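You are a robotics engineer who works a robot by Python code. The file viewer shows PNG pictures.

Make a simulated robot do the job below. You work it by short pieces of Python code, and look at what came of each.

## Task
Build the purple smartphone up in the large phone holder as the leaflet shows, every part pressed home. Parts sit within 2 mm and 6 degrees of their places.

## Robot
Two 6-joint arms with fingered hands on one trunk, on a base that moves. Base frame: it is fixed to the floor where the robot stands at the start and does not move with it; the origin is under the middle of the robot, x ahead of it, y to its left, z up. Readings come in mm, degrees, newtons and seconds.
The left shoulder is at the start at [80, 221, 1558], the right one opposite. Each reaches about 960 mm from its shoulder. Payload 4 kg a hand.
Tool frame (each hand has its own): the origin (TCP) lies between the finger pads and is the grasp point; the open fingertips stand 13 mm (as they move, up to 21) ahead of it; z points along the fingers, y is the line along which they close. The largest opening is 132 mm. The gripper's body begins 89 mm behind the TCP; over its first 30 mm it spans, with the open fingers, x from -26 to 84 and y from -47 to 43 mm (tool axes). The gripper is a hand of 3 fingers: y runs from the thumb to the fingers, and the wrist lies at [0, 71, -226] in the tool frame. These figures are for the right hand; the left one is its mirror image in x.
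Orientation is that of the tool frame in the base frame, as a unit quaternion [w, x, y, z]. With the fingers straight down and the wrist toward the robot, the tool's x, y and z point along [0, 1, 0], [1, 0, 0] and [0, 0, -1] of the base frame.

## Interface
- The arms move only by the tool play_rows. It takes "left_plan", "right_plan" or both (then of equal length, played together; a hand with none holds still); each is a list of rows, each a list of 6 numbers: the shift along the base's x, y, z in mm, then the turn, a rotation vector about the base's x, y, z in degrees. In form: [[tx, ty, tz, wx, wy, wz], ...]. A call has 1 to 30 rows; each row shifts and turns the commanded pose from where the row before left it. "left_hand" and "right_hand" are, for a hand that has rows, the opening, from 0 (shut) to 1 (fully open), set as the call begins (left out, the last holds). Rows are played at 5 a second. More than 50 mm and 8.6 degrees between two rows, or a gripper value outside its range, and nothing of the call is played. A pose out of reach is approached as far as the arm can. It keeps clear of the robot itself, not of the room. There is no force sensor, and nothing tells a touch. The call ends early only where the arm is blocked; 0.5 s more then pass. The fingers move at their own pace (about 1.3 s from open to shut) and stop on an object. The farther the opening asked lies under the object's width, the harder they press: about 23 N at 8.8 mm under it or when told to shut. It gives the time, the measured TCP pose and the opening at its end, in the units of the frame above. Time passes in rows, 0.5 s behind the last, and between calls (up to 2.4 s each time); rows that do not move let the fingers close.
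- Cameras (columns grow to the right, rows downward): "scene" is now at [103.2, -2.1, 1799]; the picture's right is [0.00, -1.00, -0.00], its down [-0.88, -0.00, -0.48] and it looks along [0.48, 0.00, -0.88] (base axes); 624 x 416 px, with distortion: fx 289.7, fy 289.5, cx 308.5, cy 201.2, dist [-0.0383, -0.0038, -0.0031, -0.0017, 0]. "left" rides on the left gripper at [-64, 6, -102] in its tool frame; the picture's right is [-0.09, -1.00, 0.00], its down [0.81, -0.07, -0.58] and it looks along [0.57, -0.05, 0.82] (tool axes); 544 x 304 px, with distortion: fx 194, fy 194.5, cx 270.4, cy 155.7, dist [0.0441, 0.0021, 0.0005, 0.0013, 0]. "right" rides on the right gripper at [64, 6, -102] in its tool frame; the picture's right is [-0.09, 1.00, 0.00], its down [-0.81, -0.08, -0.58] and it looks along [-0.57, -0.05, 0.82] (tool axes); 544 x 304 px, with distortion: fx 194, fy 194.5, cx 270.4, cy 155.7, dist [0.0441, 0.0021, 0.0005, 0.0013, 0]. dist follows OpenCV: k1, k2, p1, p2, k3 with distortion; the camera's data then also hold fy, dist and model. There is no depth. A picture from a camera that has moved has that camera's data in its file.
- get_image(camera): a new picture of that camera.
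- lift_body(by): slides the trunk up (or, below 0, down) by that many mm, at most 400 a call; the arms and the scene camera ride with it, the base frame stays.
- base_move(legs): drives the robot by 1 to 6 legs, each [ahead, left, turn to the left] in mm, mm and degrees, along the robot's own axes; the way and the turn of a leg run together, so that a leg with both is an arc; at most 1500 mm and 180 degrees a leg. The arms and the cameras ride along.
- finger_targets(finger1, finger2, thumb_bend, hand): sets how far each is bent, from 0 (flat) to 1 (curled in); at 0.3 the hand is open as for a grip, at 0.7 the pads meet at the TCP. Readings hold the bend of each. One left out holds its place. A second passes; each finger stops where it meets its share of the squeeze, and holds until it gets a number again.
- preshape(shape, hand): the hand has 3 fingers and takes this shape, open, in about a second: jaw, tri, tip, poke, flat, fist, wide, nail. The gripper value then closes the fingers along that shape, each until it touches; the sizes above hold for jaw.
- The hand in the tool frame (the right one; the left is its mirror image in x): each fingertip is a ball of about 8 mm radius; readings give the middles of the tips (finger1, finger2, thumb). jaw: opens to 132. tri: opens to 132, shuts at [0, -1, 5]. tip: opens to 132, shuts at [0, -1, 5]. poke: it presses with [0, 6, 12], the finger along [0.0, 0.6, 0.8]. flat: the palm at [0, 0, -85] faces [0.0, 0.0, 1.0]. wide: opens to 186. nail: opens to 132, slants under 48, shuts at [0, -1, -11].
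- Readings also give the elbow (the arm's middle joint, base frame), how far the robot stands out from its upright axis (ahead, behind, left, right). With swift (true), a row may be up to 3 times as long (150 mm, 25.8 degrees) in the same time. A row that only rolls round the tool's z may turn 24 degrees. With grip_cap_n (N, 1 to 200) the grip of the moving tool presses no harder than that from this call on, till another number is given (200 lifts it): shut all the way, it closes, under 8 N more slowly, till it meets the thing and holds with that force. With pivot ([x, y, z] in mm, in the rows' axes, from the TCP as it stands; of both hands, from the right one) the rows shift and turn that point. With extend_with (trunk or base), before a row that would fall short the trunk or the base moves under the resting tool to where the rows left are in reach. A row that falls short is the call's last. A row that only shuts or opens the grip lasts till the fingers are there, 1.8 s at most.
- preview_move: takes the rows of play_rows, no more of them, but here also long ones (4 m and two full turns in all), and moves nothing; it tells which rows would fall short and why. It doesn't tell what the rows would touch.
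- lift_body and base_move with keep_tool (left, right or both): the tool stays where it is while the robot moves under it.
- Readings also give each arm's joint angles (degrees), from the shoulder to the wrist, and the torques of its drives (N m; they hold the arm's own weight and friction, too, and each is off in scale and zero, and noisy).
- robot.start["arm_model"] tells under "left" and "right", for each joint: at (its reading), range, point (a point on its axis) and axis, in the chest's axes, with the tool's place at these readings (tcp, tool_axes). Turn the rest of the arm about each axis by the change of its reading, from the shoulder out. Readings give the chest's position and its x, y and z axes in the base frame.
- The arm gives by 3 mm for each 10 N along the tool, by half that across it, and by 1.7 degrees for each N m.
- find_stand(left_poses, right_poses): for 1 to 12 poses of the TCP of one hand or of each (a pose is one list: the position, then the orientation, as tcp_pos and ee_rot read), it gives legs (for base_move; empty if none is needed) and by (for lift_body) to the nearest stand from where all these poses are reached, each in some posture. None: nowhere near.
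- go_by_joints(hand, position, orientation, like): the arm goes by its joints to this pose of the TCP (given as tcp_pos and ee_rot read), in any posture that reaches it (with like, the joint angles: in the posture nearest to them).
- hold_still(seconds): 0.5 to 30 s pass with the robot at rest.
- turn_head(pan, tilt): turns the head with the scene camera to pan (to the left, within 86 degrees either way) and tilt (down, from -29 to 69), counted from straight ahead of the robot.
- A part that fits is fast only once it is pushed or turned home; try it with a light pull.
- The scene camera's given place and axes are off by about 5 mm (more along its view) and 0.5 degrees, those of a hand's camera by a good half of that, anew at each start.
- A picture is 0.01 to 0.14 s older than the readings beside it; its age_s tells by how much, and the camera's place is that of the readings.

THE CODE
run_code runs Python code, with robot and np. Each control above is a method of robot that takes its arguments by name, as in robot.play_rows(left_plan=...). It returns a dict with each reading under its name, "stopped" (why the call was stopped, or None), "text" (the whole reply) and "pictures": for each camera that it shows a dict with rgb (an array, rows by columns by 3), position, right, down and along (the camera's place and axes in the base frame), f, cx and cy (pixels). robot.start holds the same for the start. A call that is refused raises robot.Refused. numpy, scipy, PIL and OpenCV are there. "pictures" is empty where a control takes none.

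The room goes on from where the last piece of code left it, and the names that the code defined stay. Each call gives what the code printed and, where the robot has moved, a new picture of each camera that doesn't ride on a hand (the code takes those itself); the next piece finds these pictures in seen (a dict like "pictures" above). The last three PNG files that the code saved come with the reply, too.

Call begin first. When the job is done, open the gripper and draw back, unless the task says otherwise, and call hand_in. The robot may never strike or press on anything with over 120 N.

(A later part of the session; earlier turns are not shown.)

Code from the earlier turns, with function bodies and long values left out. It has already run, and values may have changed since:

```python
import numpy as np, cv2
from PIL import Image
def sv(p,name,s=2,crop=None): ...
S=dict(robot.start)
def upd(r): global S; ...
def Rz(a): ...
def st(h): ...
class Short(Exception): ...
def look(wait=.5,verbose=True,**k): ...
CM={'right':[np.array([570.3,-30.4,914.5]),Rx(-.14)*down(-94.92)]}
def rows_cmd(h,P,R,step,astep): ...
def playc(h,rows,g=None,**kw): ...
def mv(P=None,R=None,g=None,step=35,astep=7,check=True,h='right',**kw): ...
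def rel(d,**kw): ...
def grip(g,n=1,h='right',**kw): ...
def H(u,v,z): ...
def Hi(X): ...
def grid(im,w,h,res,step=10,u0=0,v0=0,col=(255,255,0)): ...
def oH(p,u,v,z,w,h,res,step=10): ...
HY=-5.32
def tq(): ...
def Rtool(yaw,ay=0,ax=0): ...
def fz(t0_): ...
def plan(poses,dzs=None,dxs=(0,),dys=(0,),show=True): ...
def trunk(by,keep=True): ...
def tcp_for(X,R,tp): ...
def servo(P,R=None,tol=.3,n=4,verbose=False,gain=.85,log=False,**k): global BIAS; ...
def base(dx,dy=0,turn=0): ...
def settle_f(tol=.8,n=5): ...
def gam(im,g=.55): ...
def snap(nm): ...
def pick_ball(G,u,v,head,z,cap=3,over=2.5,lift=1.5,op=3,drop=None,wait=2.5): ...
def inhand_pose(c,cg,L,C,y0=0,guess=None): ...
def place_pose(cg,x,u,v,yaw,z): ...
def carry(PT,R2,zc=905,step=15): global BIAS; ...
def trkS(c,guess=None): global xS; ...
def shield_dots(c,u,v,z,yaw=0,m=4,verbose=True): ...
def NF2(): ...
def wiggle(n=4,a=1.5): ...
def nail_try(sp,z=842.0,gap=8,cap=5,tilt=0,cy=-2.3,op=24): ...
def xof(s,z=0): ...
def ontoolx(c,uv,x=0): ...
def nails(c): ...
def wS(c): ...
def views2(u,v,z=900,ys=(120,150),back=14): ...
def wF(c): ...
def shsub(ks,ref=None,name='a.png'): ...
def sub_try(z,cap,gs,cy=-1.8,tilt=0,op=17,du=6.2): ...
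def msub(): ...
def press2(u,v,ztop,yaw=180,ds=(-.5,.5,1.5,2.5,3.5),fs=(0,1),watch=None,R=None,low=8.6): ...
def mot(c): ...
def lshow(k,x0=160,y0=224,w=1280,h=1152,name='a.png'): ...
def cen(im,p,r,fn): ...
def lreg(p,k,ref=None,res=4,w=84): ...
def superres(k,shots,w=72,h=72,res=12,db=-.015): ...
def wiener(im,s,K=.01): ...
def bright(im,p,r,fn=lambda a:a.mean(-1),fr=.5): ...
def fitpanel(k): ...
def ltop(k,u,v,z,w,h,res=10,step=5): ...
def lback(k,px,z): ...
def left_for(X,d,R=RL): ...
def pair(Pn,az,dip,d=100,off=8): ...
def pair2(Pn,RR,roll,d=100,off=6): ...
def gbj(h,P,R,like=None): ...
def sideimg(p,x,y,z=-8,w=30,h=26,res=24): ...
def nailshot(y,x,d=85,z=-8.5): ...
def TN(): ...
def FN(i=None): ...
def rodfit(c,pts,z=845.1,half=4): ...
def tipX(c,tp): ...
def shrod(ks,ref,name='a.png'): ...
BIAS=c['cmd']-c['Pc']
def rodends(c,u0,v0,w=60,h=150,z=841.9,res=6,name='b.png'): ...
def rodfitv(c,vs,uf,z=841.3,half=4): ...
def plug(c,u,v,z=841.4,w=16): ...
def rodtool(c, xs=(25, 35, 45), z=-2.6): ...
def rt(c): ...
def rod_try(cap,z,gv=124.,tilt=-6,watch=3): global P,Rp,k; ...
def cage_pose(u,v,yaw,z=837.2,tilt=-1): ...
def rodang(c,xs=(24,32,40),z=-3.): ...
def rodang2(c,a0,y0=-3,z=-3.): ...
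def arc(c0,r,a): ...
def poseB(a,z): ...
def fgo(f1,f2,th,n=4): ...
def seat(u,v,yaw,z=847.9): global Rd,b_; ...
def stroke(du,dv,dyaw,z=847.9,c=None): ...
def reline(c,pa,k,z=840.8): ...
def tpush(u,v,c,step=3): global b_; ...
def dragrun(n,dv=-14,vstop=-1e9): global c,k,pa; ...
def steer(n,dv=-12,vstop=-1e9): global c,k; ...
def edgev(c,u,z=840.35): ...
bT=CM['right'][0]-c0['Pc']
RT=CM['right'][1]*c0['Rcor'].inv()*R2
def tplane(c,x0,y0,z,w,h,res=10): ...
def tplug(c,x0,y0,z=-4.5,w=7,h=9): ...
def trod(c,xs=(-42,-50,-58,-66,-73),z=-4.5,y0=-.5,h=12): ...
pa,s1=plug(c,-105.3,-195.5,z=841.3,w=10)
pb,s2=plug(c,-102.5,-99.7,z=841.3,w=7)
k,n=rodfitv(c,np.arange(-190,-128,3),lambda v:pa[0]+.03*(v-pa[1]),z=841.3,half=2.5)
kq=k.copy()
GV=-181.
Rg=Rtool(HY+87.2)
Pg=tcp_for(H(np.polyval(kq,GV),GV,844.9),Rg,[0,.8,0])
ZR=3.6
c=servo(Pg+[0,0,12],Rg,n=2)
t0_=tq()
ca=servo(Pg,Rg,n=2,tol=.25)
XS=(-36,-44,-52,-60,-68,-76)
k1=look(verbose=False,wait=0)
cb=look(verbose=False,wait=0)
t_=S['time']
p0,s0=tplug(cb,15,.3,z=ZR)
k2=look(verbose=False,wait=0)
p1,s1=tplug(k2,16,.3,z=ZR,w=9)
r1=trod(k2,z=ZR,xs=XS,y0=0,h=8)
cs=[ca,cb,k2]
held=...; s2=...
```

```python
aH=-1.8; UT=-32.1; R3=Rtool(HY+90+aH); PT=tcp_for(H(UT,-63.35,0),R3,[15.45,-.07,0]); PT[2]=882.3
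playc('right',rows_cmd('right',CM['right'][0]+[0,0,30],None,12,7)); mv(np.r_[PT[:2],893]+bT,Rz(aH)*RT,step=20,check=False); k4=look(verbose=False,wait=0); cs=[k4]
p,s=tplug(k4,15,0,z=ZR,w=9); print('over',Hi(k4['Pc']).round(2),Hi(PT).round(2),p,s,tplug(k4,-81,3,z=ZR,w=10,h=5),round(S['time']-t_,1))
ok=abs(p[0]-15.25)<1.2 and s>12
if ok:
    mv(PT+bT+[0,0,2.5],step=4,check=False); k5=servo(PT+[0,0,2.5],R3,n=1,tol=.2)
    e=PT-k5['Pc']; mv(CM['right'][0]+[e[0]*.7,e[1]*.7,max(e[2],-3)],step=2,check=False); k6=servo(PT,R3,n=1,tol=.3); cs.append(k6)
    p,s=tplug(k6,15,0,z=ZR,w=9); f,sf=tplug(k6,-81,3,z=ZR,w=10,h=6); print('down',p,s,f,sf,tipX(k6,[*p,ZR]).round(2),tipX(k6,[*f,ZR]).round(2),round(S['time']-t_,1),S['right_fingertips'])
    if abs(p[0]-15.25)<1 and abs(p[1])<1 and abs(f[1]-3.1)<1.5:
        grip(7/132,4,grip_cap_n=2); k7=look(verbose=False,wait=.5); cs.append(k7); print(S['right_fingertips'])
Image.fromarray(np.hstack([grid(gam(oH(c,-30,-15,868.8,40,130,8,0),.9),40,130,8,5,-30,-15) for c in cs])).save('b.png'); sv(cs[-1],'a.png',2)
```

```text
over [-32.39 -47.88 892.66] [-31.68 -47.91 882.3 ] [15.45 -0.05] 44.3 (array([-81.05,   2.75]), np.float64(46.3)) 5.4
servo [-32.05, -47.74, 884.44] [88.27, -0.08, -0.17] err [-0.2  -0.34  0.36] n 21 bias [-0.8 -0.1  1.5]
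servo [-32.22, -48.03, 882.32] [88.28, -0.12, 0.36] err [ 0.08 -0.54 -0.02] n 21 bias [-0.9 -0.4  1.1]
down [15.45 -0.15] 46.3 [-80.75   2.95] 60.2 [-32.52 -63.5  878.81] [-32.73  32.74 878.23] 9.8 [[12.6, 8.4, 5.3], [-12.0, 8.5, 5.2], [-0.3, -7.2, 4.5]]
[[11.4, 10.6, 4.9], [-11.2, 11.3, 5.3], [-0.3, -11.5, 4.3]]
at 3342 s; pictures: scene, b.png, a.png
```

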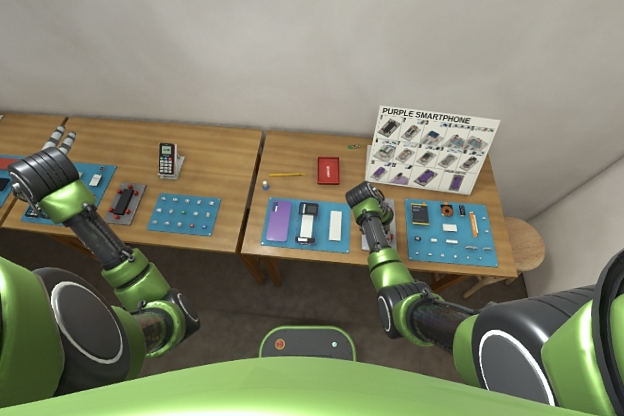

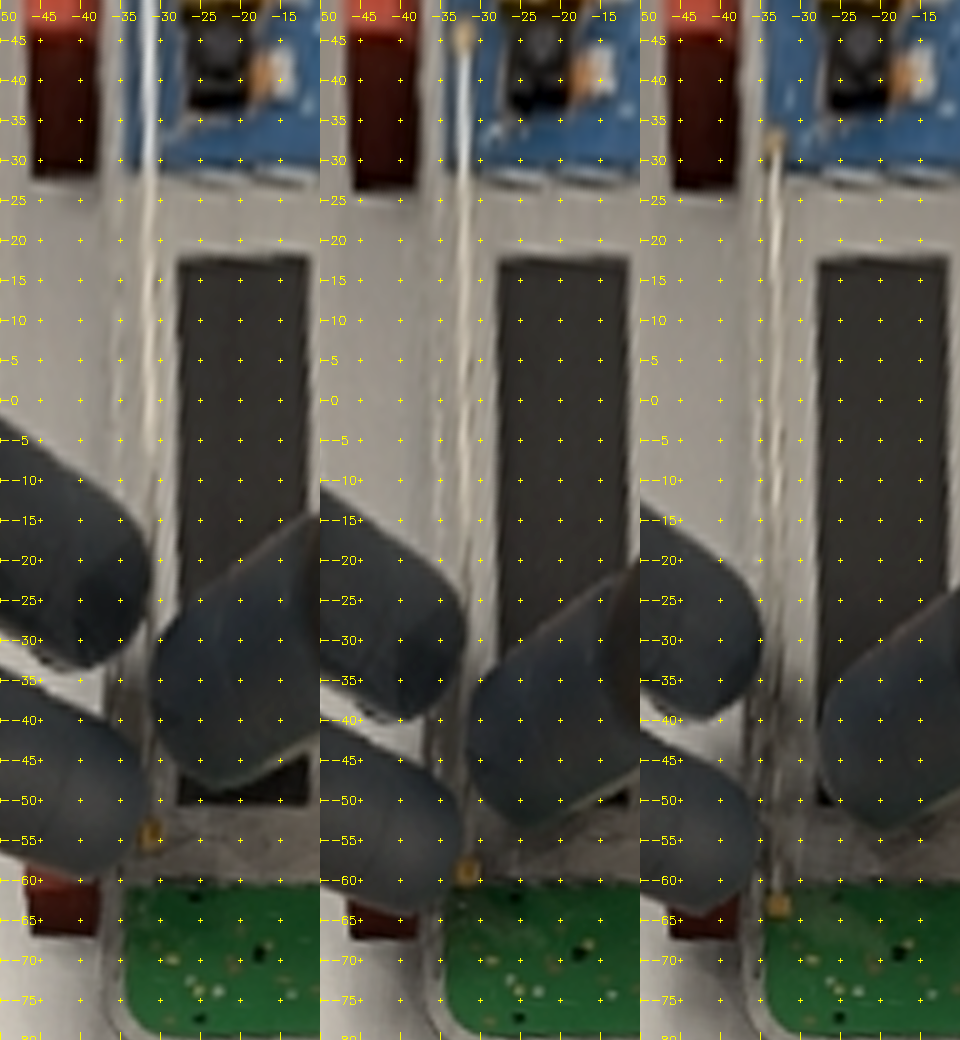

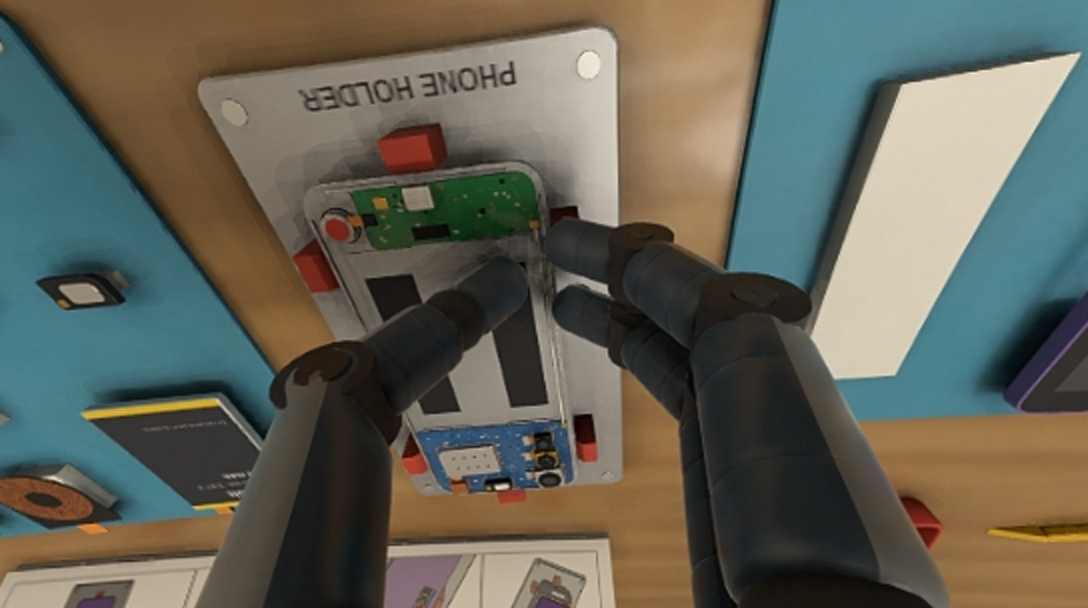

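```python
grip(14/132,3,grip_cap_n=200); rel([0,0,25],step=5); fgo(.52,0,.2)
def cxviews():
    out=[]
    for u,v,y,z in ((-32,-20,90,892),(-32,60,90,895),(-65,-10,170,892)):
        mv(H(u,v,z)+BIAS,HY+y,step=20); out.append(look(verbose=False))
    return out
def cxm(vs,z=869.):
    for c in vs:
        print(c['nfid'],plug(c,-32.7,-63.3,z=z,w=7),plug(c,-33,32.4,z=z,w=7))
plan([(H(-32,60,895),90),(H(-65,-10,892),170),(H(-45,22,880),178)],dxs=(0,50),dzs=(0,-30,-60))
trunk(-45)
V0=cxviews(); cxm(V0)
Image.fromarray(np.hstack([grid(gam(oH(c,-30,-15,869,30,120,9,0),.9),30,120,9,5,-30,-15) for c in V0])).save('b.png')
```

```text
fingers [0.52, 0.0, 0.22] [[11.7, 36.7, 5.0], [-12.2, 103.0, -13.2], [0.0, -85.6, -1.7]]
[(-57.7, 0, 0, 0, [[41.0, -79.0, -73.0], [79.0, -43.0, -159.0], [70.0, -38.0, -172.0]]), (-57.8, 0, 50, 0, [[59.0, -84.0, -77.0], [87.0, -44.0, -158.0], [80.0, -40.0, -172.0]]), (-59.1, -30, 50, 0, [[67.0, -89.0, -81.0], [93.0, -49.0, -160.0], [86.0, -45.0, -172.0]])]
trunk 1577.9 -> 1533.3 read-cmd [ 0.6  1.1 -1.8]
21 (array([-32.75, -63.45]), np.float64(76.2)) (array([-33.15,  32.25]), np.float64(48.9))
18 (array([-36.15, -59.85]), np.float64(0.0)) (array([-33.15,  32.35]), np.float64(73.7))
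16 (array([-32.65, -63.45]), np.float64(82.8)) (array([-33.05,  32.35]), np.float64(87.6))
at 3356 s; pictures: scene, b.png
```

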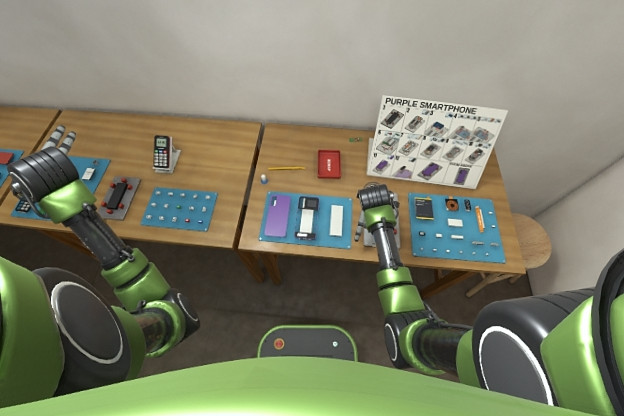

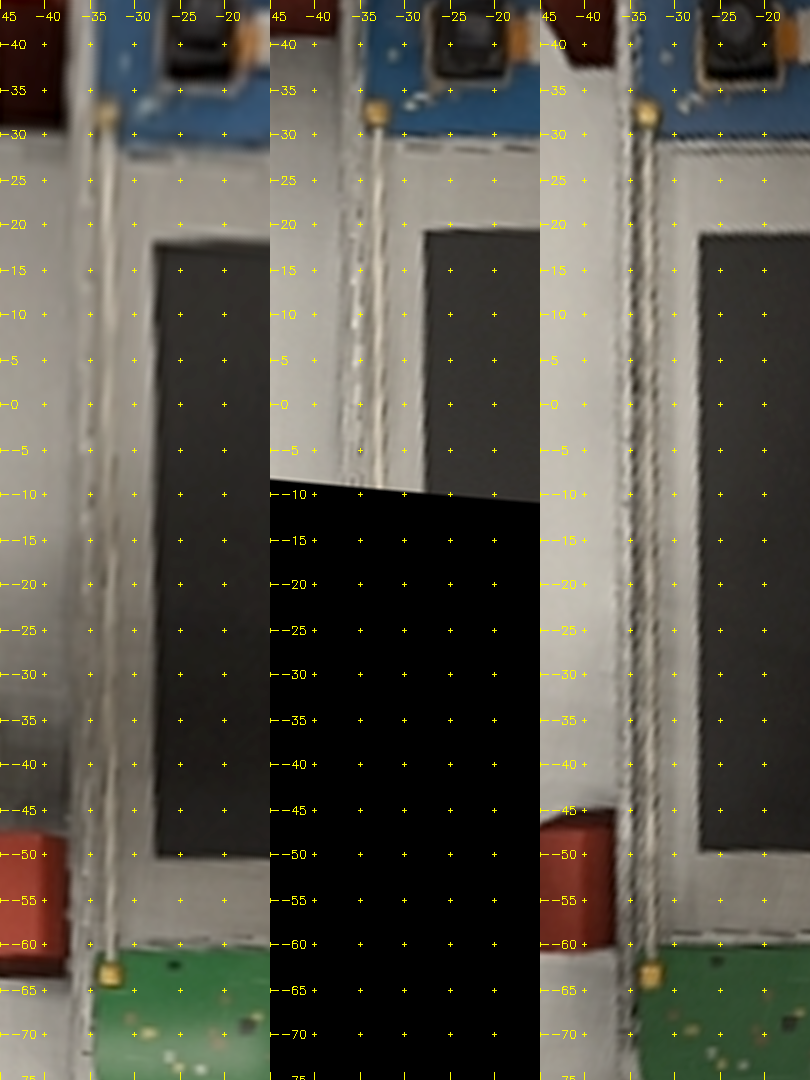

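```python
mv(H(-100,-10,915),HY+160,step=15); base(55,-150); trunk(20)
mv(H(-45,22,900),HY+179,step=15); c=look(verbose=False,sp=3); BIAS=c['cmd']-c['Pc']; st('right')
def cxw(c): return [plug(c,-32.7,-63.3,z=869,w=6)[0].tolist(),plug(c,-33,32.4,z=869,w=6)[0].tolist()]
print(cxw(c))
o=press2(-32.9,-10,869.4,yaw=179,fs=(0,),ds=(-.6,.2,.9,1.6),watch=cxw)
c=look(verbose=False); print(cxw(c))
Image.fromarray(np.hstack([grid(gam(oH(c,-30,-15,869,30,120,9,0),.9),30,120,9,5,-30,-15) for c in (o[0],o[-1],c)])).save('b.png')
```

```text
base [ 78.  230.3   0.3] -> [136.4, 78.8, -0.1]
trunk 1533.3 -> 1553.0 read-cmd [ 0.3  1.3 -0.5]
right t 3364.2 [646.    6.4 899.8] rv [  0.2  -0.5 173.8] gap 108.8 J [-22.9, 1.9, 0.0, 85.6, -22.6, -53.5, -142.9] chestz 1553.0
[[-32.55, -63.35], [-32.95, 32.65]]
servo [-44.25, 26.88, 891.04] [178.77, 0.1, -0.18] err [ 0.02  0.01 -0.04] n 18 bias [-0.3  1.4 -0.2]
servo [-44.35, 26.36, 885.43] [179.1, 0.01, -0.05] err [ 0.53 -0.15 -0.43] n 18 bias [-0.8  1.7  0.4]
 d -0.6 [-0.    0.15  1.05] 18 F -1.2 [[11.7, 36.7, 5.0]] [[-32.35, -63.25], [-32.95, 32.45]]
 d 0.2 [-0.32 -0.17  0.37] 18 F 0.7 [[11.7, 36.7, 5.0]] [[-32.45, -63.35], [-32.95, 32.55]]
 d 0.9 [-0.56 -0.66  0.05] 18 F 1.2 [[11.7, 36.7, 5.0]] [[-32.45, -63.25], [-33.05, 32.55]]
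 d 1.6 [-0.52 -0.24 -0.36] 18 F 2.8 [[11.5, 38.6, 5.2]] [[-32.85, -62.95], [-33.25, 32.95]]
[[-32.85, -62.95], [-33.25, 32.85]]
at 3375 s; pictures: scene, b.png
```

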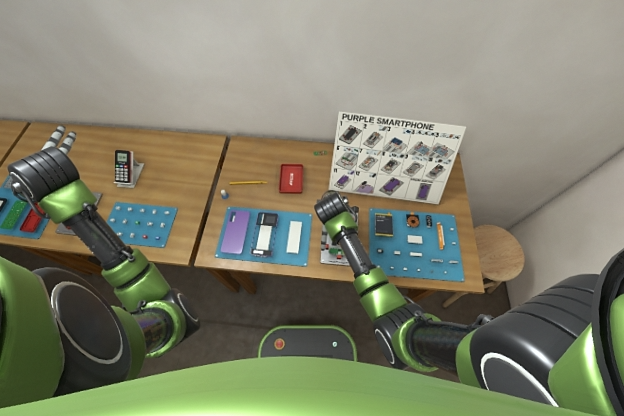

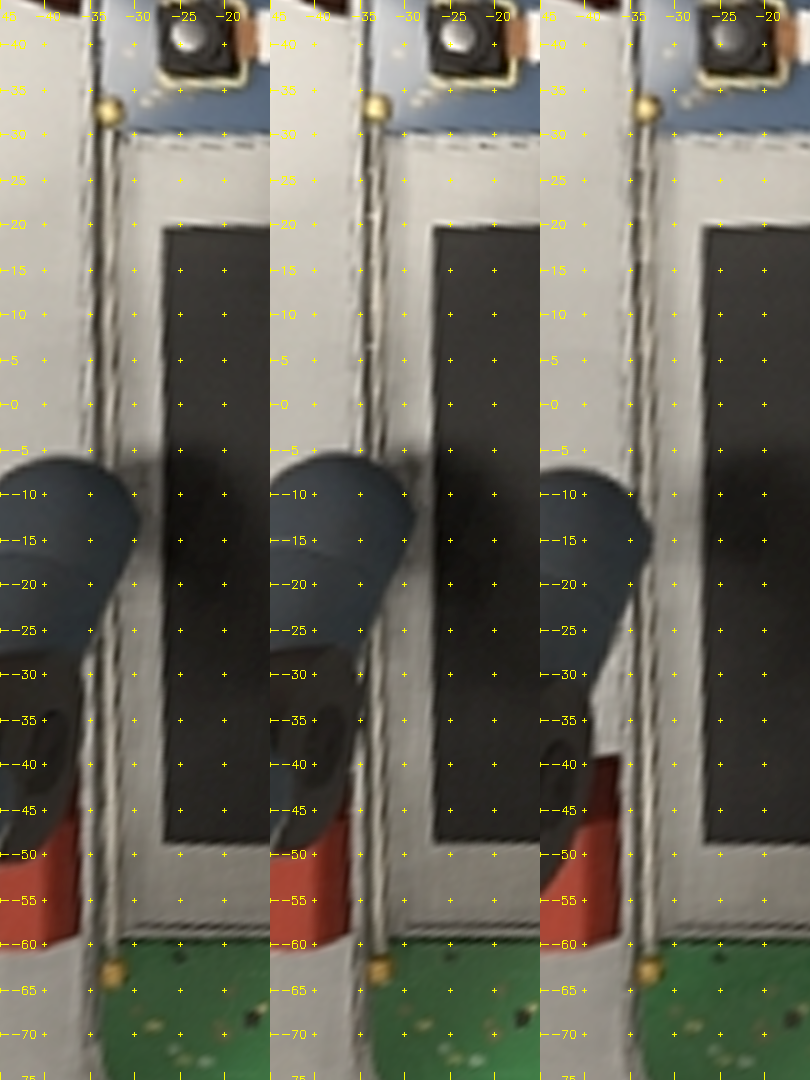

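```python
for v in (-48,22):
    o=press2(-32.7,v,869.2,yaw=179,fs=(0,),ds=(0,1,1.8,2.5),watch=cxw); c=look(verbose=False); print(cxw(c))
rel([0,0,10]); V1=[]
for u,v,y,z in ((-32,-20,110,895),(-65,-10,170,892)):
    mv(H(u,v,z)+BIAS,HY+y,step=20); V1.append(look(verbose=False))
for z in (868.4,869.): print(z); cxm(V1,z); cxm([V0[0],V0[2]],z)
Image.fromarray(np.hstack([grid(gam(oH(c,-30,-15,869,30,120,9,0),.9),30,120,9,5,-30,-15) for c in V1+[V0[2]]])).save('b.png')
```

```text
servo [-44.07, -9.92, 890.04] [179.13, -0.0, -0.03] err [-0.48  0.02  0.36] n 17 bias [-0.8  2.1  0.1]
servo [-44.29, -10.2, 884.18] [179.11, -0.02, -0.06] err [-0.22 -0.22  0.22] n 16 bias [-1.2  1.5 -0.1]
 d 0.0 [ 0.09 -0.61  0.57] 16 F 2.1 [[12.2, 37.4, 4.6]] [[-32.55, -63.05], [-33.55, 32.85]]
 d 1.0 [0.16 0.01 0.7 ] 16 F 5.1 [[12.1, 38.2, 5.2]] [[-32.35, -63.25], [-33.55, 32.85]]
 d 1.8 [ 0.24 -0.55 -0.58] 16 F 3.6 [[12.1, 37.8, 4.8]] [[-32.15, -63.35], [-33.55, 32.95]]
 d 2.5 [ 0.22 -0.56 -1.27] 16 F 2.4 [[11.8, 38.3, 2.4]] [[-32.25, -63.35], [-33.55, 32.95]]
[[-32.95, -62.95], [-33.35, 32.85]]
servo [-43.87, 60.32, 890.86] [179.12, 0.02, 0.02] err [-0.3   0.2   0.34] n 16 bias [-1.   1.7 -0. ]
servo [-44.2, 59.97, 885.16] [179.12, -0.01, 0.0] err [ 0.02 -0.16  0.04] n 15 bias [-1.   1.6  0. ]
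 d 0.0 [ 0.12 -0.31  0.39] 15 F 0.4 [[12.4, 37.8, 5.4]] [[-32.95, -62.75], [-33.35, 32.95]]
 d 1.0 [ 0.12 -0.14  0.06] 15 F -0.0 [[12.4, 37.8, 5.4]] [[-32.95, -62.75], [-33.25, 32.95]]
 d 1.8 [ 0.23 -0.17 -0.6 ] 15 F 3.7 [[12.4, 37.8, 5.4]] [[-33.05, -62.85], [-33.25, 32.95]]
 d 2.5 [ 0.06  0.16 -0.21] 15 F 5.5 [[12.4, 37.8, 5.4]] [[-32.95, -62.85], [-33.35, 32.95]]
[[-32.85, -63.05], [-33.25, 32.85]]
868.4
25 (array([-33.25, -63.05]), np.float64(62.9)) (array([-33.45,  33.15]), np.float64(62.6))
14 (array([-33.15, -63.25]), np.float64(68.8)) (array([-33.55,  33.05]), np.float64(79.9))
21 (array([-32.75, -63.35]), np.float64(76.5)) (array([-33.15,  32.75]), np.float64(47.1))
16 (array([-32.75, -63.55]), np.float64(82.8)) (array([-33.15,  32.65]), np.float64(87.0))
869.0
25 (array([-33.15, -63.05]), np.float64(62.8)) (array([-33.35,  32.55]), np.float64(65.1))
14 (array([-32.95, -63.05]), np.float64(69.2)) (array([-33.45,  32.85]), np.float64(81.4))
21 (array([-32.75, -63.45]), np.float64(76.2)) (array([-33.15,  32.25]), np.float64(48.9))
16 (array([-32.65, -63.45]), np.float64(82.8)) (array([-33.05,  32.35]), np.float64(87.6))
at 3400 s; pictures: scene, b.png
```

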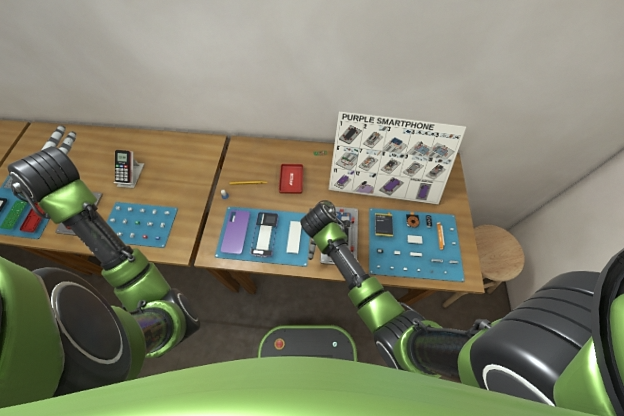

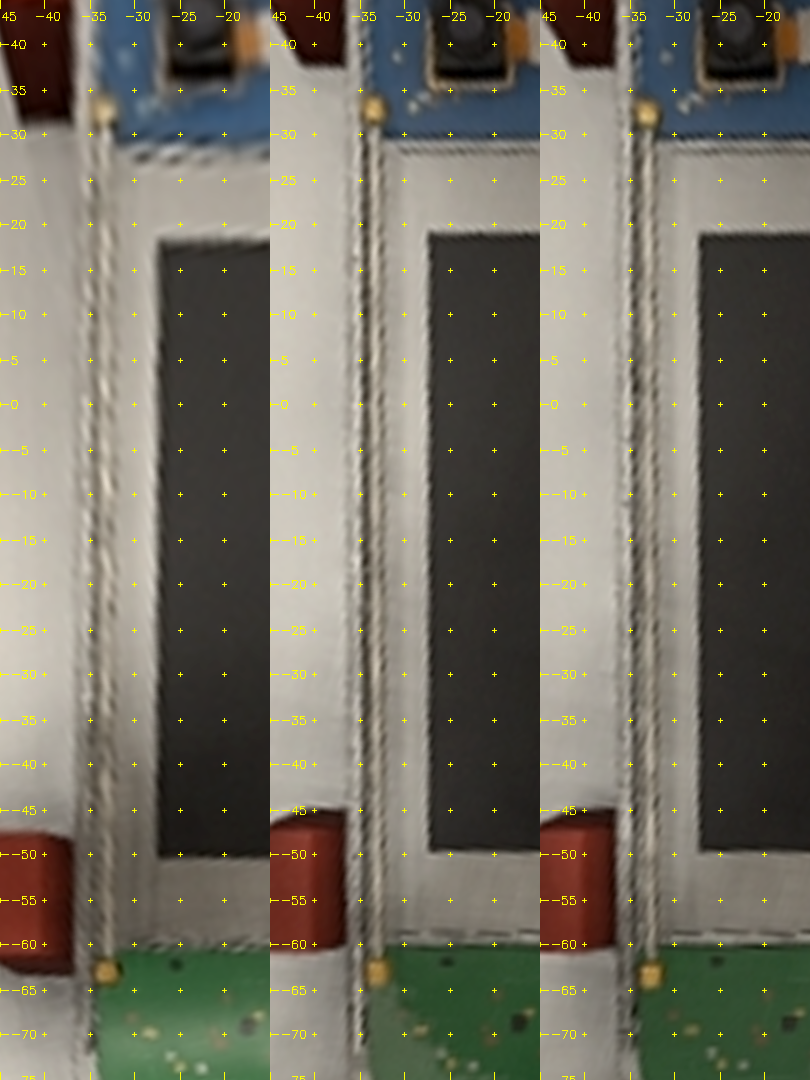

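```python
mv(H(40,0,925),HY+130,step=20); base(0,-245); st('right'); fgo(.38,.38,0)
VF=[]
for u,v,y,z in ((345,30,150,900),(330,30,179,890),(365,20,95,890),(365,90,95,890)):
    try: mv(H(u,v,z)+BIAS,HY+y,step=20); c=look(verbose=False,sp=3); BIAS=c['cmd']-c['Pc']; VF.append(c); print(c['nfid'],BIAS.round(1),S['right_joint angles'])
    except Short as e: print(str(e)[:200])
Image.fromarray(np.hstack([grid(gam(oH(c,358,40,848.6,44,150,7,0),.8),44,150,7,10,358,40) for c in VF])).save('b.png'); sv(VF[1],'a.png',2); sv(VF[-1],'c.png',2)
```

```text
base [136.3  78.9  -0.1] -> [135.4, -164.8, 0.1]
right t 3404.2 [ 615.2 -321.2  925.3] rv [ -0.1  -0.1 124.7] gap 108.7 J [-18.6, -0.5, 0.0, 92.5, -38.7, -81.1, -103.7] chestz 1553.7
fingers [0.38, 0.38, 0.03] [[11.4, 60.8, 5.1], [-11.9, 60.9, 5.0], [-0.5, -103.9, -14.3]]
10 [-0.9  1.3  0.2] [-7.1, -5.0, 0.0, 92.9, -30.0, -59.5, -128.7]
7 [-0.1  1.1  0.3] [-4.5, -6.8, 0.0, 93.1, -9.6, -47.2, -165.0]
7 [-0.5  0.3  0.6] [-8.1, 2.6, 0.0, 83.1, -39.4, -91.8, -80.5]
6 [-0.4  0.3 -0.6] [-6.0, 13.6, 0.0, 69.4, -39.6, -88.4, -80.4]
at 3416 s; pictures: scene, b.png, a.png, c.png
```

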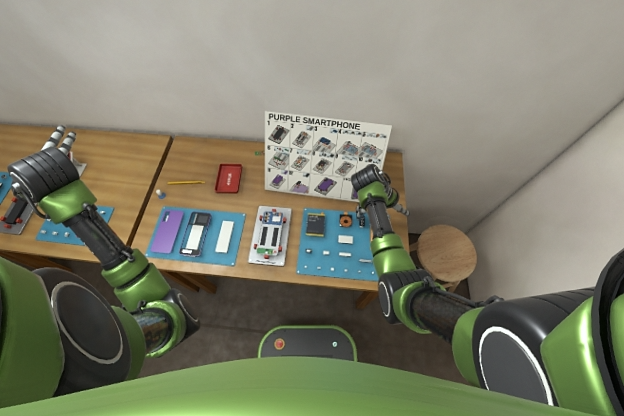

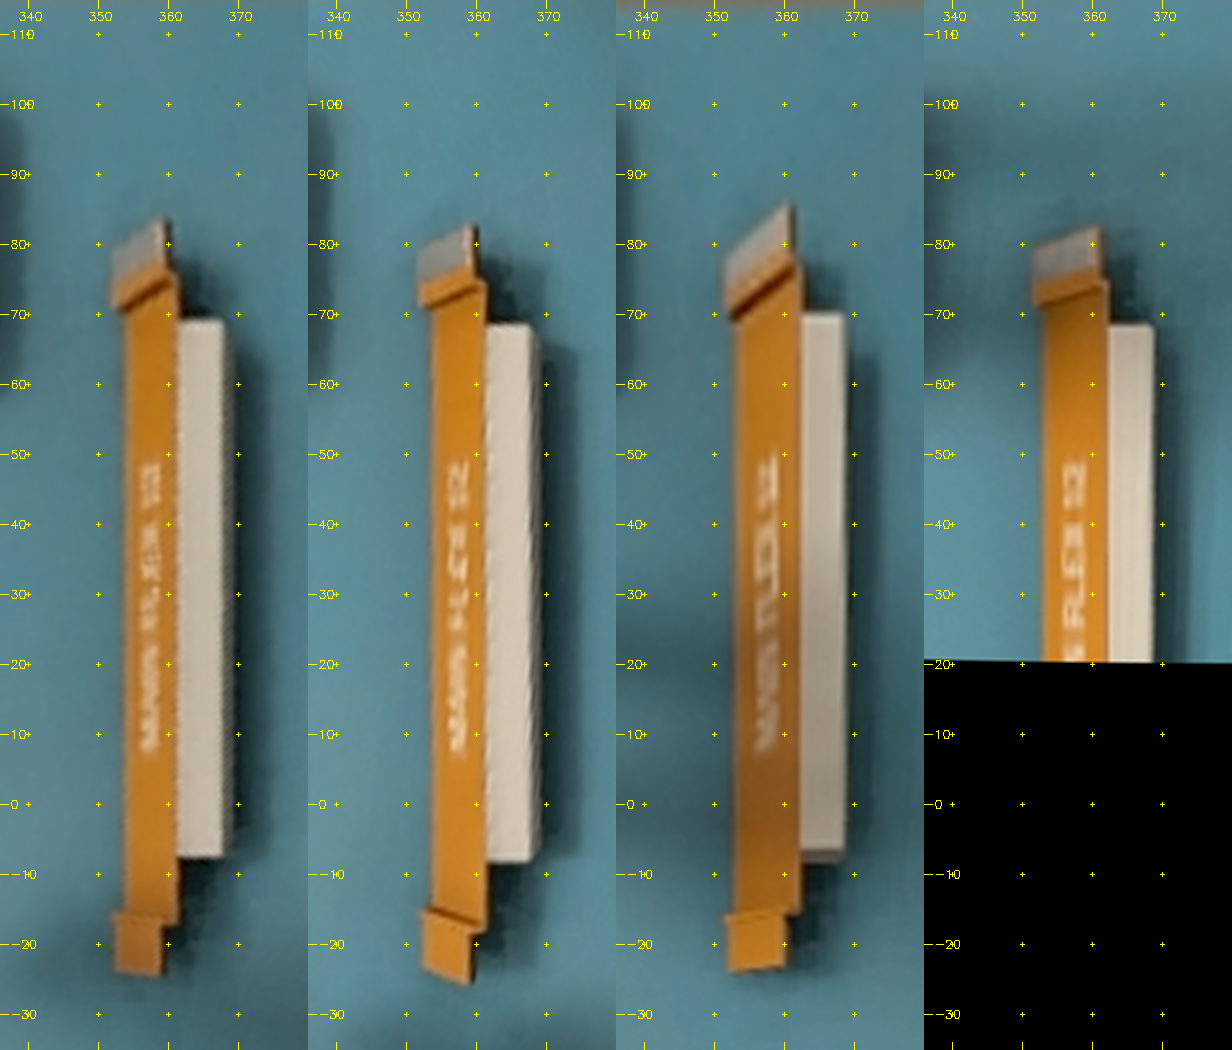

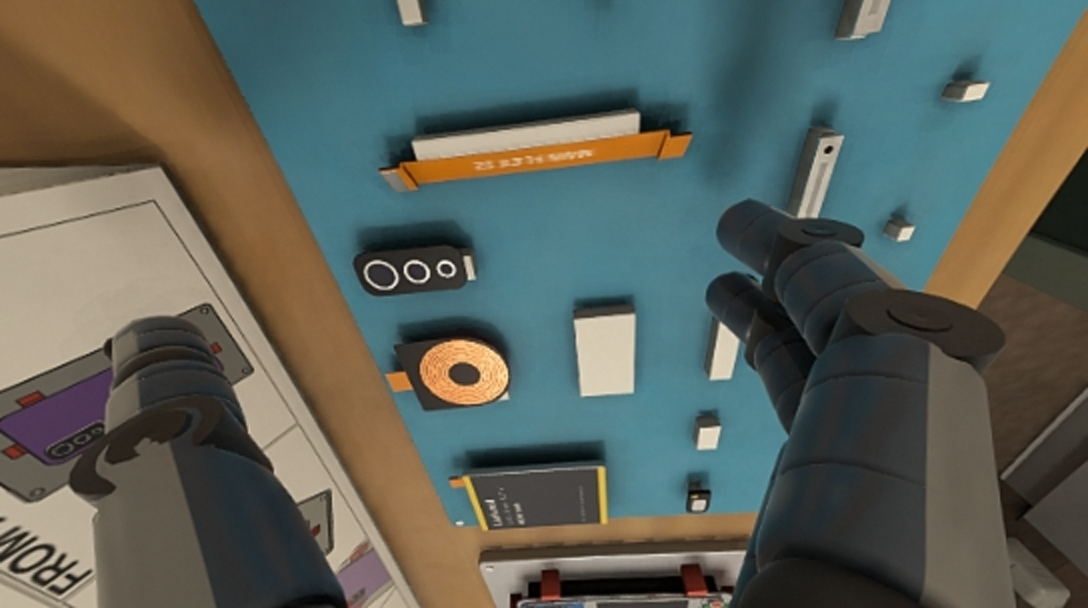

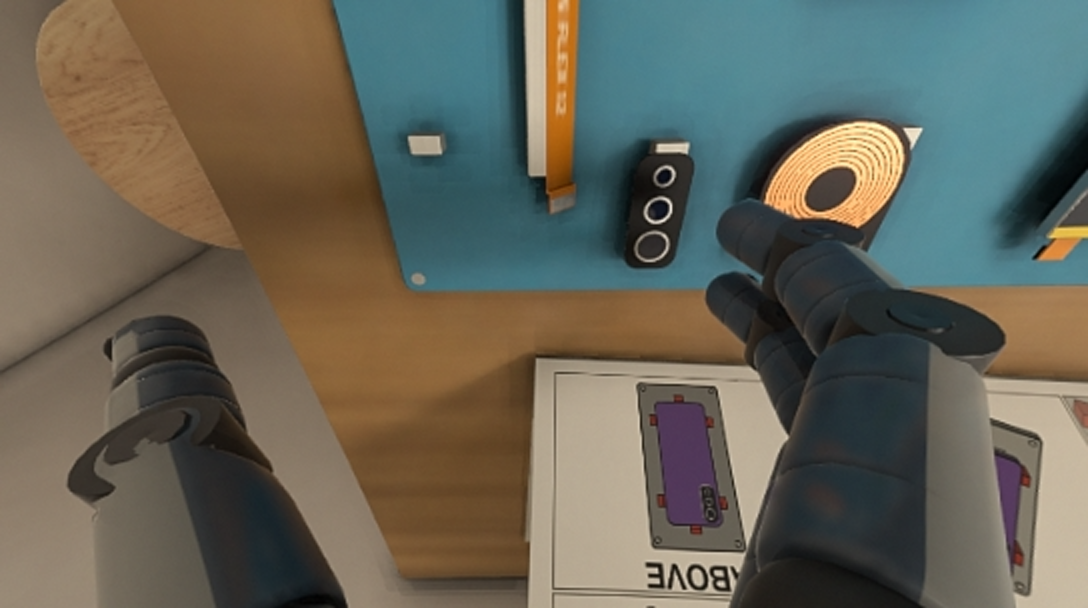

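```python
T=np.array(S['right_fingertips']); tpd=np.array([0,T[:2,1].mean(),5.3]); Rd=Rtool(HY+90,0,-1)
P=tcp_for(H(352,28,854),Rd,tpd); mv(P+BIAS+[0,0,25],Rd,step=15); servo(P+[0,0,25],Rd,n=1); mv(P+BIAS+[0,0,3],Rd,step=5); c=servo(P+[0,0,3],Rd,n=2); b_=BIAS.copy(); t0_=tq(); cs=[c]
for u,z in ((352,853.5),(352,852.3),(350,851.9),(347,851.8),(343,851.8)):
    mv(tcp_for(H(u,28,z),Rd,tpd)+b_,Rd,step=1,check=False); c=look(verbose=False,wait=0,sp=2.5); cs.append(c); print(tipX(c,tpd).round(2),c['nfid'],round(fz(t0_),1),S['right_fingertips'][:2])
rel([0,0,25],step=4,check=False); c=look(verbose=False); cs.append(c)
Image.fromarray(np.hstack([grid(gam(oH(c,352,30,846,36,130,6,0),.8),36,130,6,10,352,30) for c in cs])).save('b.png'); sv(c,'a.png',2)
```

```text
servo [412.69, 27.74, 883.31] [89.94, 1.04, -0.1] err [ 0.24 -0.27 -0.07] n 4 bias [-0.2  0.4 -0.2]
servo [412.6, 28.0, 861.1] [89.97, 1.02, -0.07] err [-0.04 -0.33  0.13] n 4 bias [-0.3  0.   0.5]
[352.58  28.07 854.03] 4 0.4 [[11.4, 60.8, 5.1], [-11.9, 60.9, 5.0]]
[352.32  27.93 853.47] 4 1.1 [[11.4, 60.8, 5.1], [-11.9, 60.9, 5.0]]
[350.19  28.48 852.02] 4 -0.8 [[12.0, 59.9, 4.1], [-12.0, 59.6, 4.1]]
[346.9   28.56 851.89] 4 0.8 [[11.1, 59.7, 4.9], [-12.1, 60.8, 4.9]]
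[343.33  28.94 851.97] 4 -0.7 [[11.8, 60.5, 4.8], [-12.1, 60.8, 4.9]]
at 3432 s; pictures: scene, b.png, a.png
```

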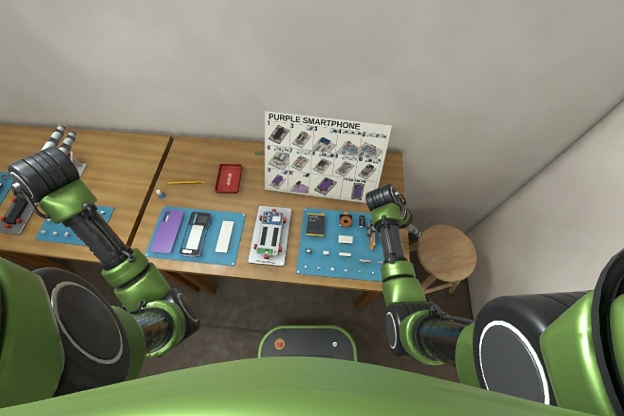

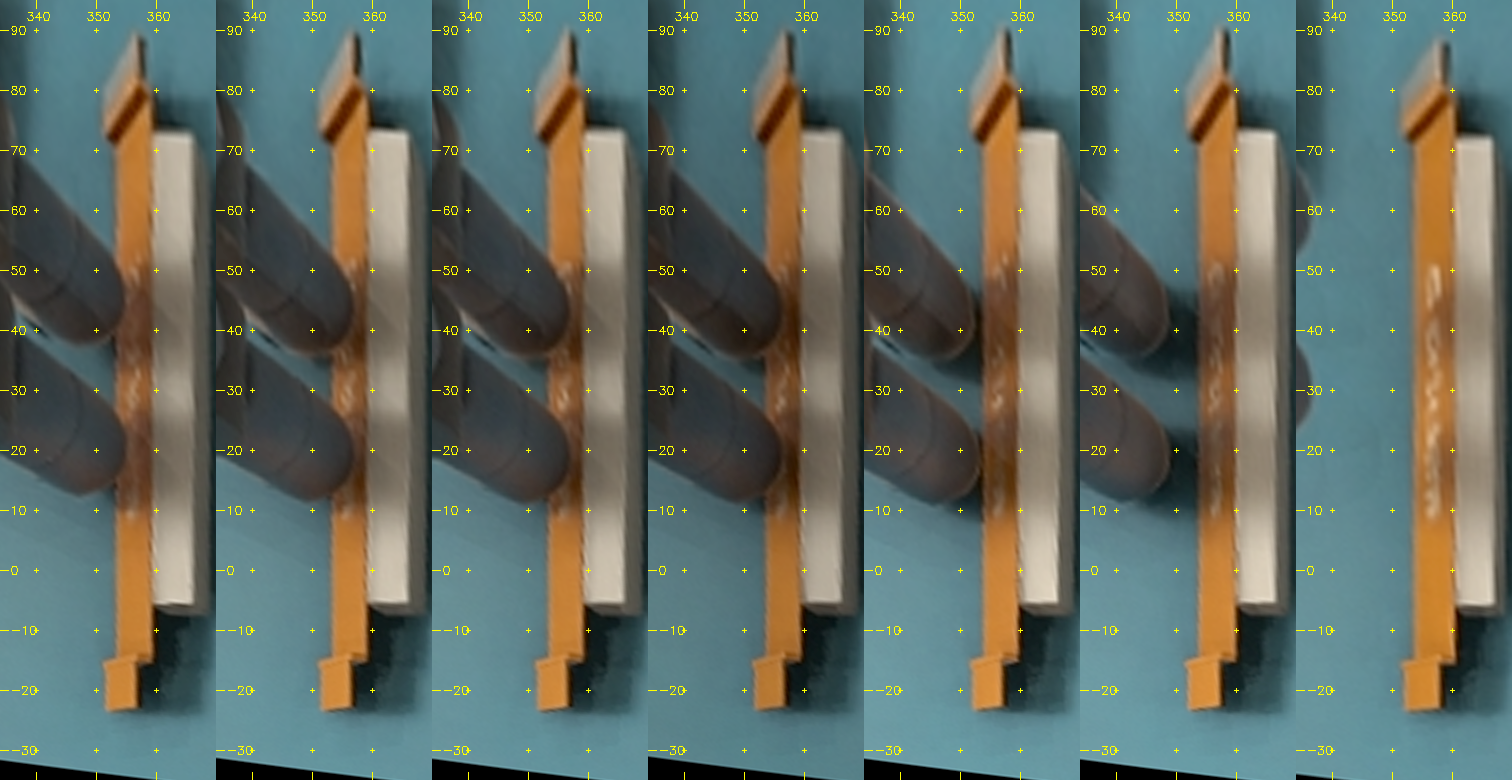

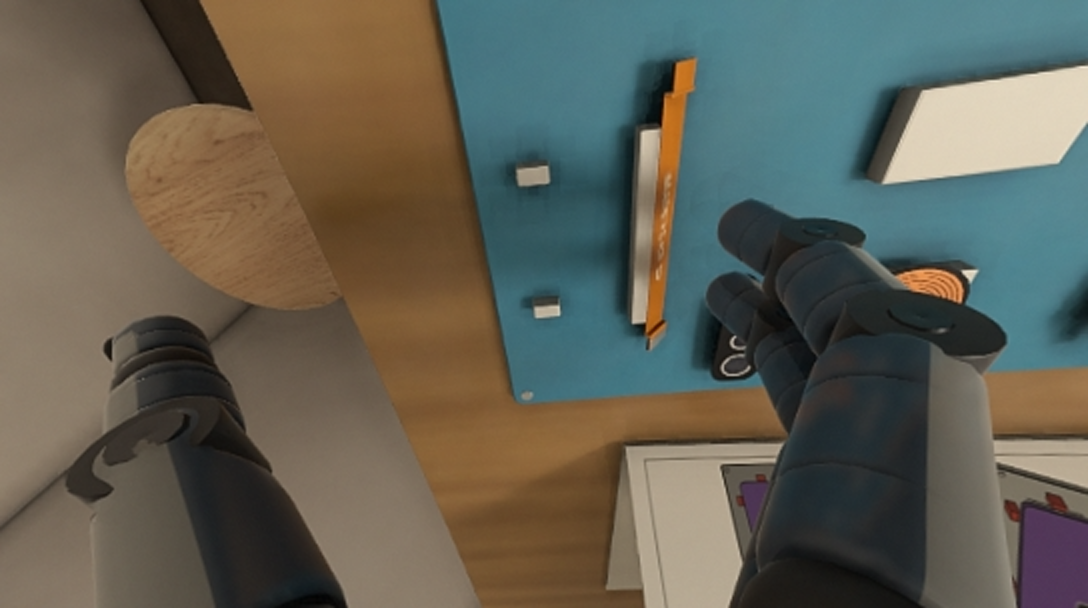

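```python
fgo(.38,0,0); T=np.array(S['right_fingertips']); tp=np.array([12,T[0,1],5.3]); Rd=Rtool(HY+175,0,0)
P=tcp_for(H(372,-17,856.5),Rd,tp); mv(np.r_[CM['right'][0][:2],900]); mv(P+BIAS+[0,0,30],Rd,step=15); servo(P+[0,0,30],Rd,n=1); mv(P+BIAS+[0,0,3],Rd,step=5); c=servo(P,Rd,n=2); b_=BIAS.copy(); t0_=tq(); cs=[c]
for u,z in ((367,856.5),(363,856.5),(358,856.2)):
    mv(tcp_for(H(u,-17,z),Rd,tp)+b_,Rd,step=1,check=False); c=look(verbose=False,wait=0,sp=2.5); cs.append(c); print(tipX(c,tp).round(2),c['nfid'],round(fz(t0_),1),S['right_fingertips'][:1])
rel(H(3,0,0)-H(0,0,0),step=2,check=False); rel([0,0,25],step=5,check=False); c=look(verbose=False); cs.append(c)
Image.fromarray(np.hstack([grid(gam(oH(c,354,30,846,40,130,6,0),.8),40,130,6,10,354,30) for c in cs])).save('b.png'); sv(c,'a.png',2)
```

```text
fingers [0.38, 0.0, 0.04] [[11.8, 60.5, 4.8], [-12.3, 103.5, -12.6], [-0.5, -103.9, -14.3]]
servo [365.02, 44.05, 891.73] [174.92, -0.11, 0.24] err [ 0.24 -0.32  0.07] n 7 bias [-0.2  0.7  0.2]
servo [365.47, 44.61, 861.77] [174.91, -0.21, -0.17] err [-0.28  0.18  0.03] n 7 bias [0.1 0.6 0.1]
[367.   -17.56 856.16] 7 -0.7 [[11.8, 60.5, 4.8]]
[362.93 -16.89 856.52] 8 1.4 [[11.8, 60.5, 4.8]]
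[358.75 -16.62 855.95] 8 1.2 [[11.8, 60.5, 4.8]]
at 3450 s; pictures: scene, b.png, a.png
```

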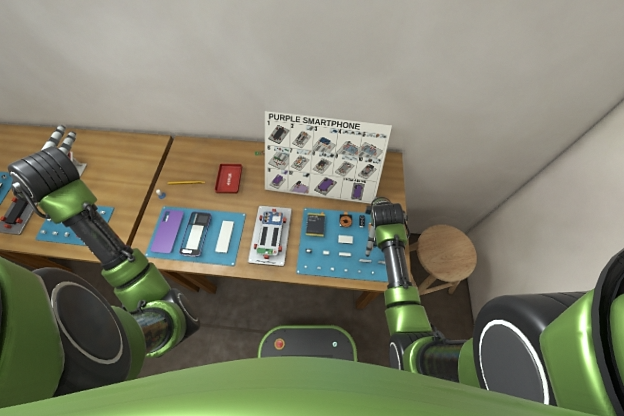

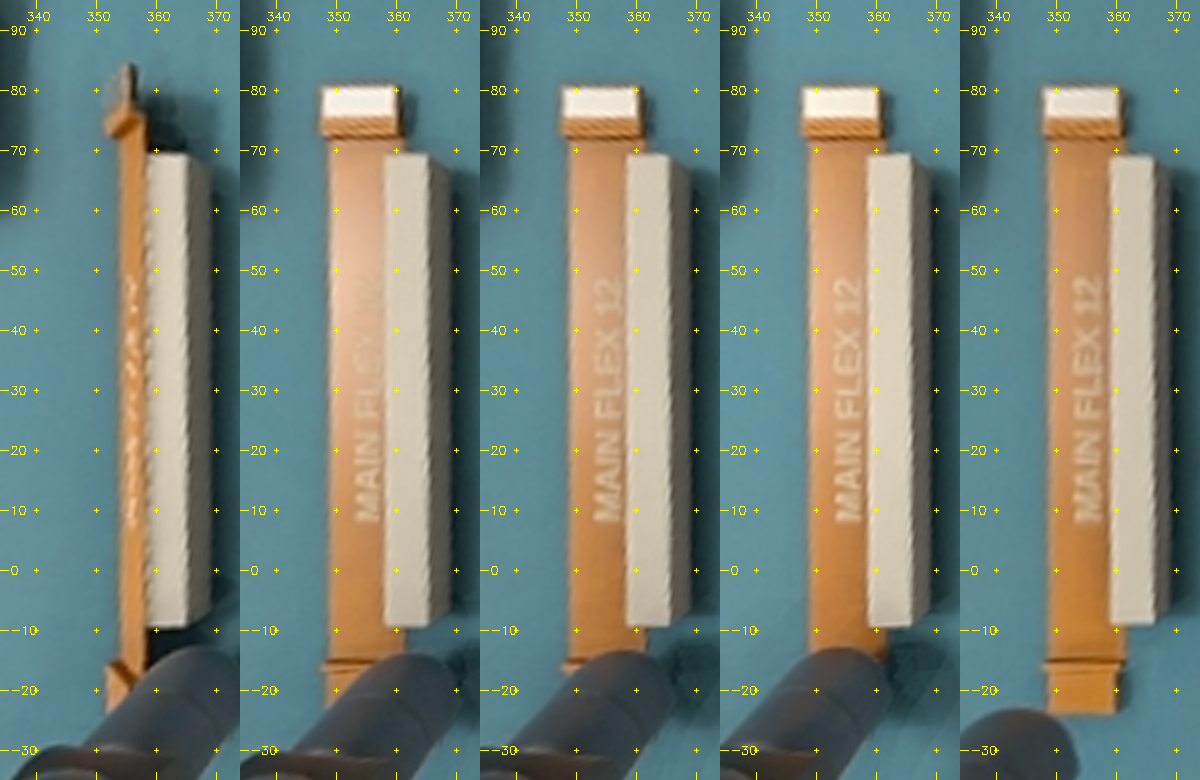

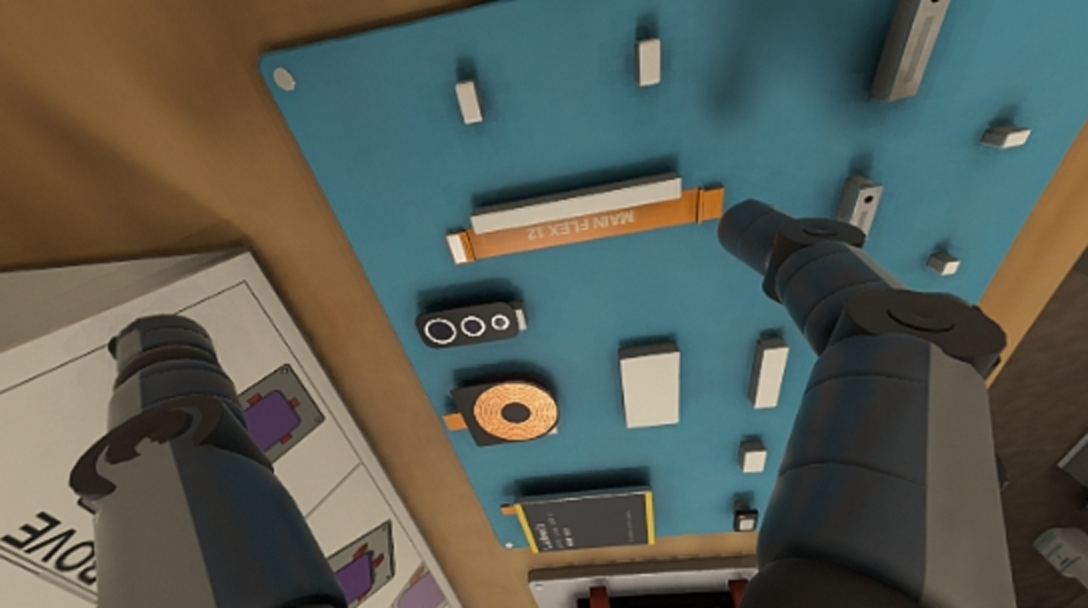

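```python
rel([0,0,15]); mv(H(380,30,900),Rtool(HY+120),step=15); fgo(.38,.38,0); T=np.array(S['right_fingertips']); tpd=np.array([0,T[:2,1].mean(),5.3]); Rd=Rtool(HY+90,0,-1)
P=tcp_for(H(353,28,855.5),Rd,tpd); mv(P+BIAS+[0,0,25],Rd,step=15); servo(P+[0,0,25],Rd,n=1); mv(P+BIAS+[0,0,3],Rd,step=5); c=servo(P+[0,0,2],Rd,n=2); b_=BIAS.copy(); t0_=tq(); cs=[c]; T0=np.array(S['right_fingertips'])
for z in (855.5,854.5,853.7,853,852.3,851.6,851):
    mv(tcp_for(H(353,28,z),Rd,tpd)+b_,Rd,step=1,check=False); c=look(verbose=False,wait=0,sp=2.5); print(z,tipX(c,tpd).round(2),c['nfid'],round(fz(t0_),1),S['right_fingertips'][:2])
    if np.abs(np.array(S['right_fingertips'])-T0)[:2].max(1).min()>0: break
zF=z; cs.append(c); mv(tcp_for(H(351,34,z),Rd,tpd)+b_,Rd,step=1.2,check=False); c=look(verbose=False,wait=0,sp=2.5); cs.append(c); print(tipX(c,tpd).round(2))
Image.fromarray(np.hstack([grid(gam(oH(c,352,30,846,36,130,6,0),.8),36,130,6,10,352,30) for c in cs])).save('b.png')
```

```text
fingers [0.38, 0.38, 0.06] [[11.8, 60.5, 4.8], [-11.9, 61.7, 4.9], [-0.5, -103.9, -14.3]]
servo [414.47, 27.76, 884.62] [90.07, 1.15, -0.09] err [0.27 0.26 0.11] n 4 bias [ 0.3  0.4 -0.5]
servo [414.55, 28.08, 861.36] [89.67, 1.17, -0.04] err [-0.04  0.37  0.38] n 4 bias [-0.3  1.1 -0.5]
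855.5 [352.86  28.   856.02] 4 -0.3 [[11.8, 60.5, 4.8], [-11.9, 61.7, 4.9]]
854.5 [352.8   27.9  855.65] 4 -1.2 [[11.8, 60.5, 4.8], [-11.9, 61.7, 4.9]]
853.7 [353.09  27.72 854.18] 4 -2.3 [[11.8, 60.5, 4.8], [-11.9, 61.7, 4.9]]
853 [352.5   27.64 853.44] 4 -1.3 [[11.8, 60.5, 4.8], [-11.9, 61.7, 4.9]]
852.3 [352.75  27.65 852.93] 4 -1.6 [[11.8, 60.5, 4.8], [-11.9, 61.7, 4.9]]
851.6 [352.9   27.45 852.  ] 4 -0.3 [[11.8, 60.5, 4.8], [-11.9, 61.7, 4.9]]
851 [352.53  27.43 852.42] 4 1.1 [[11.5, 60.0, 5.7], [-11.3, 61.6, 6.6]]
[351.46  32.98 851.87]
at 3468 s; pictures: scene, b.png
```

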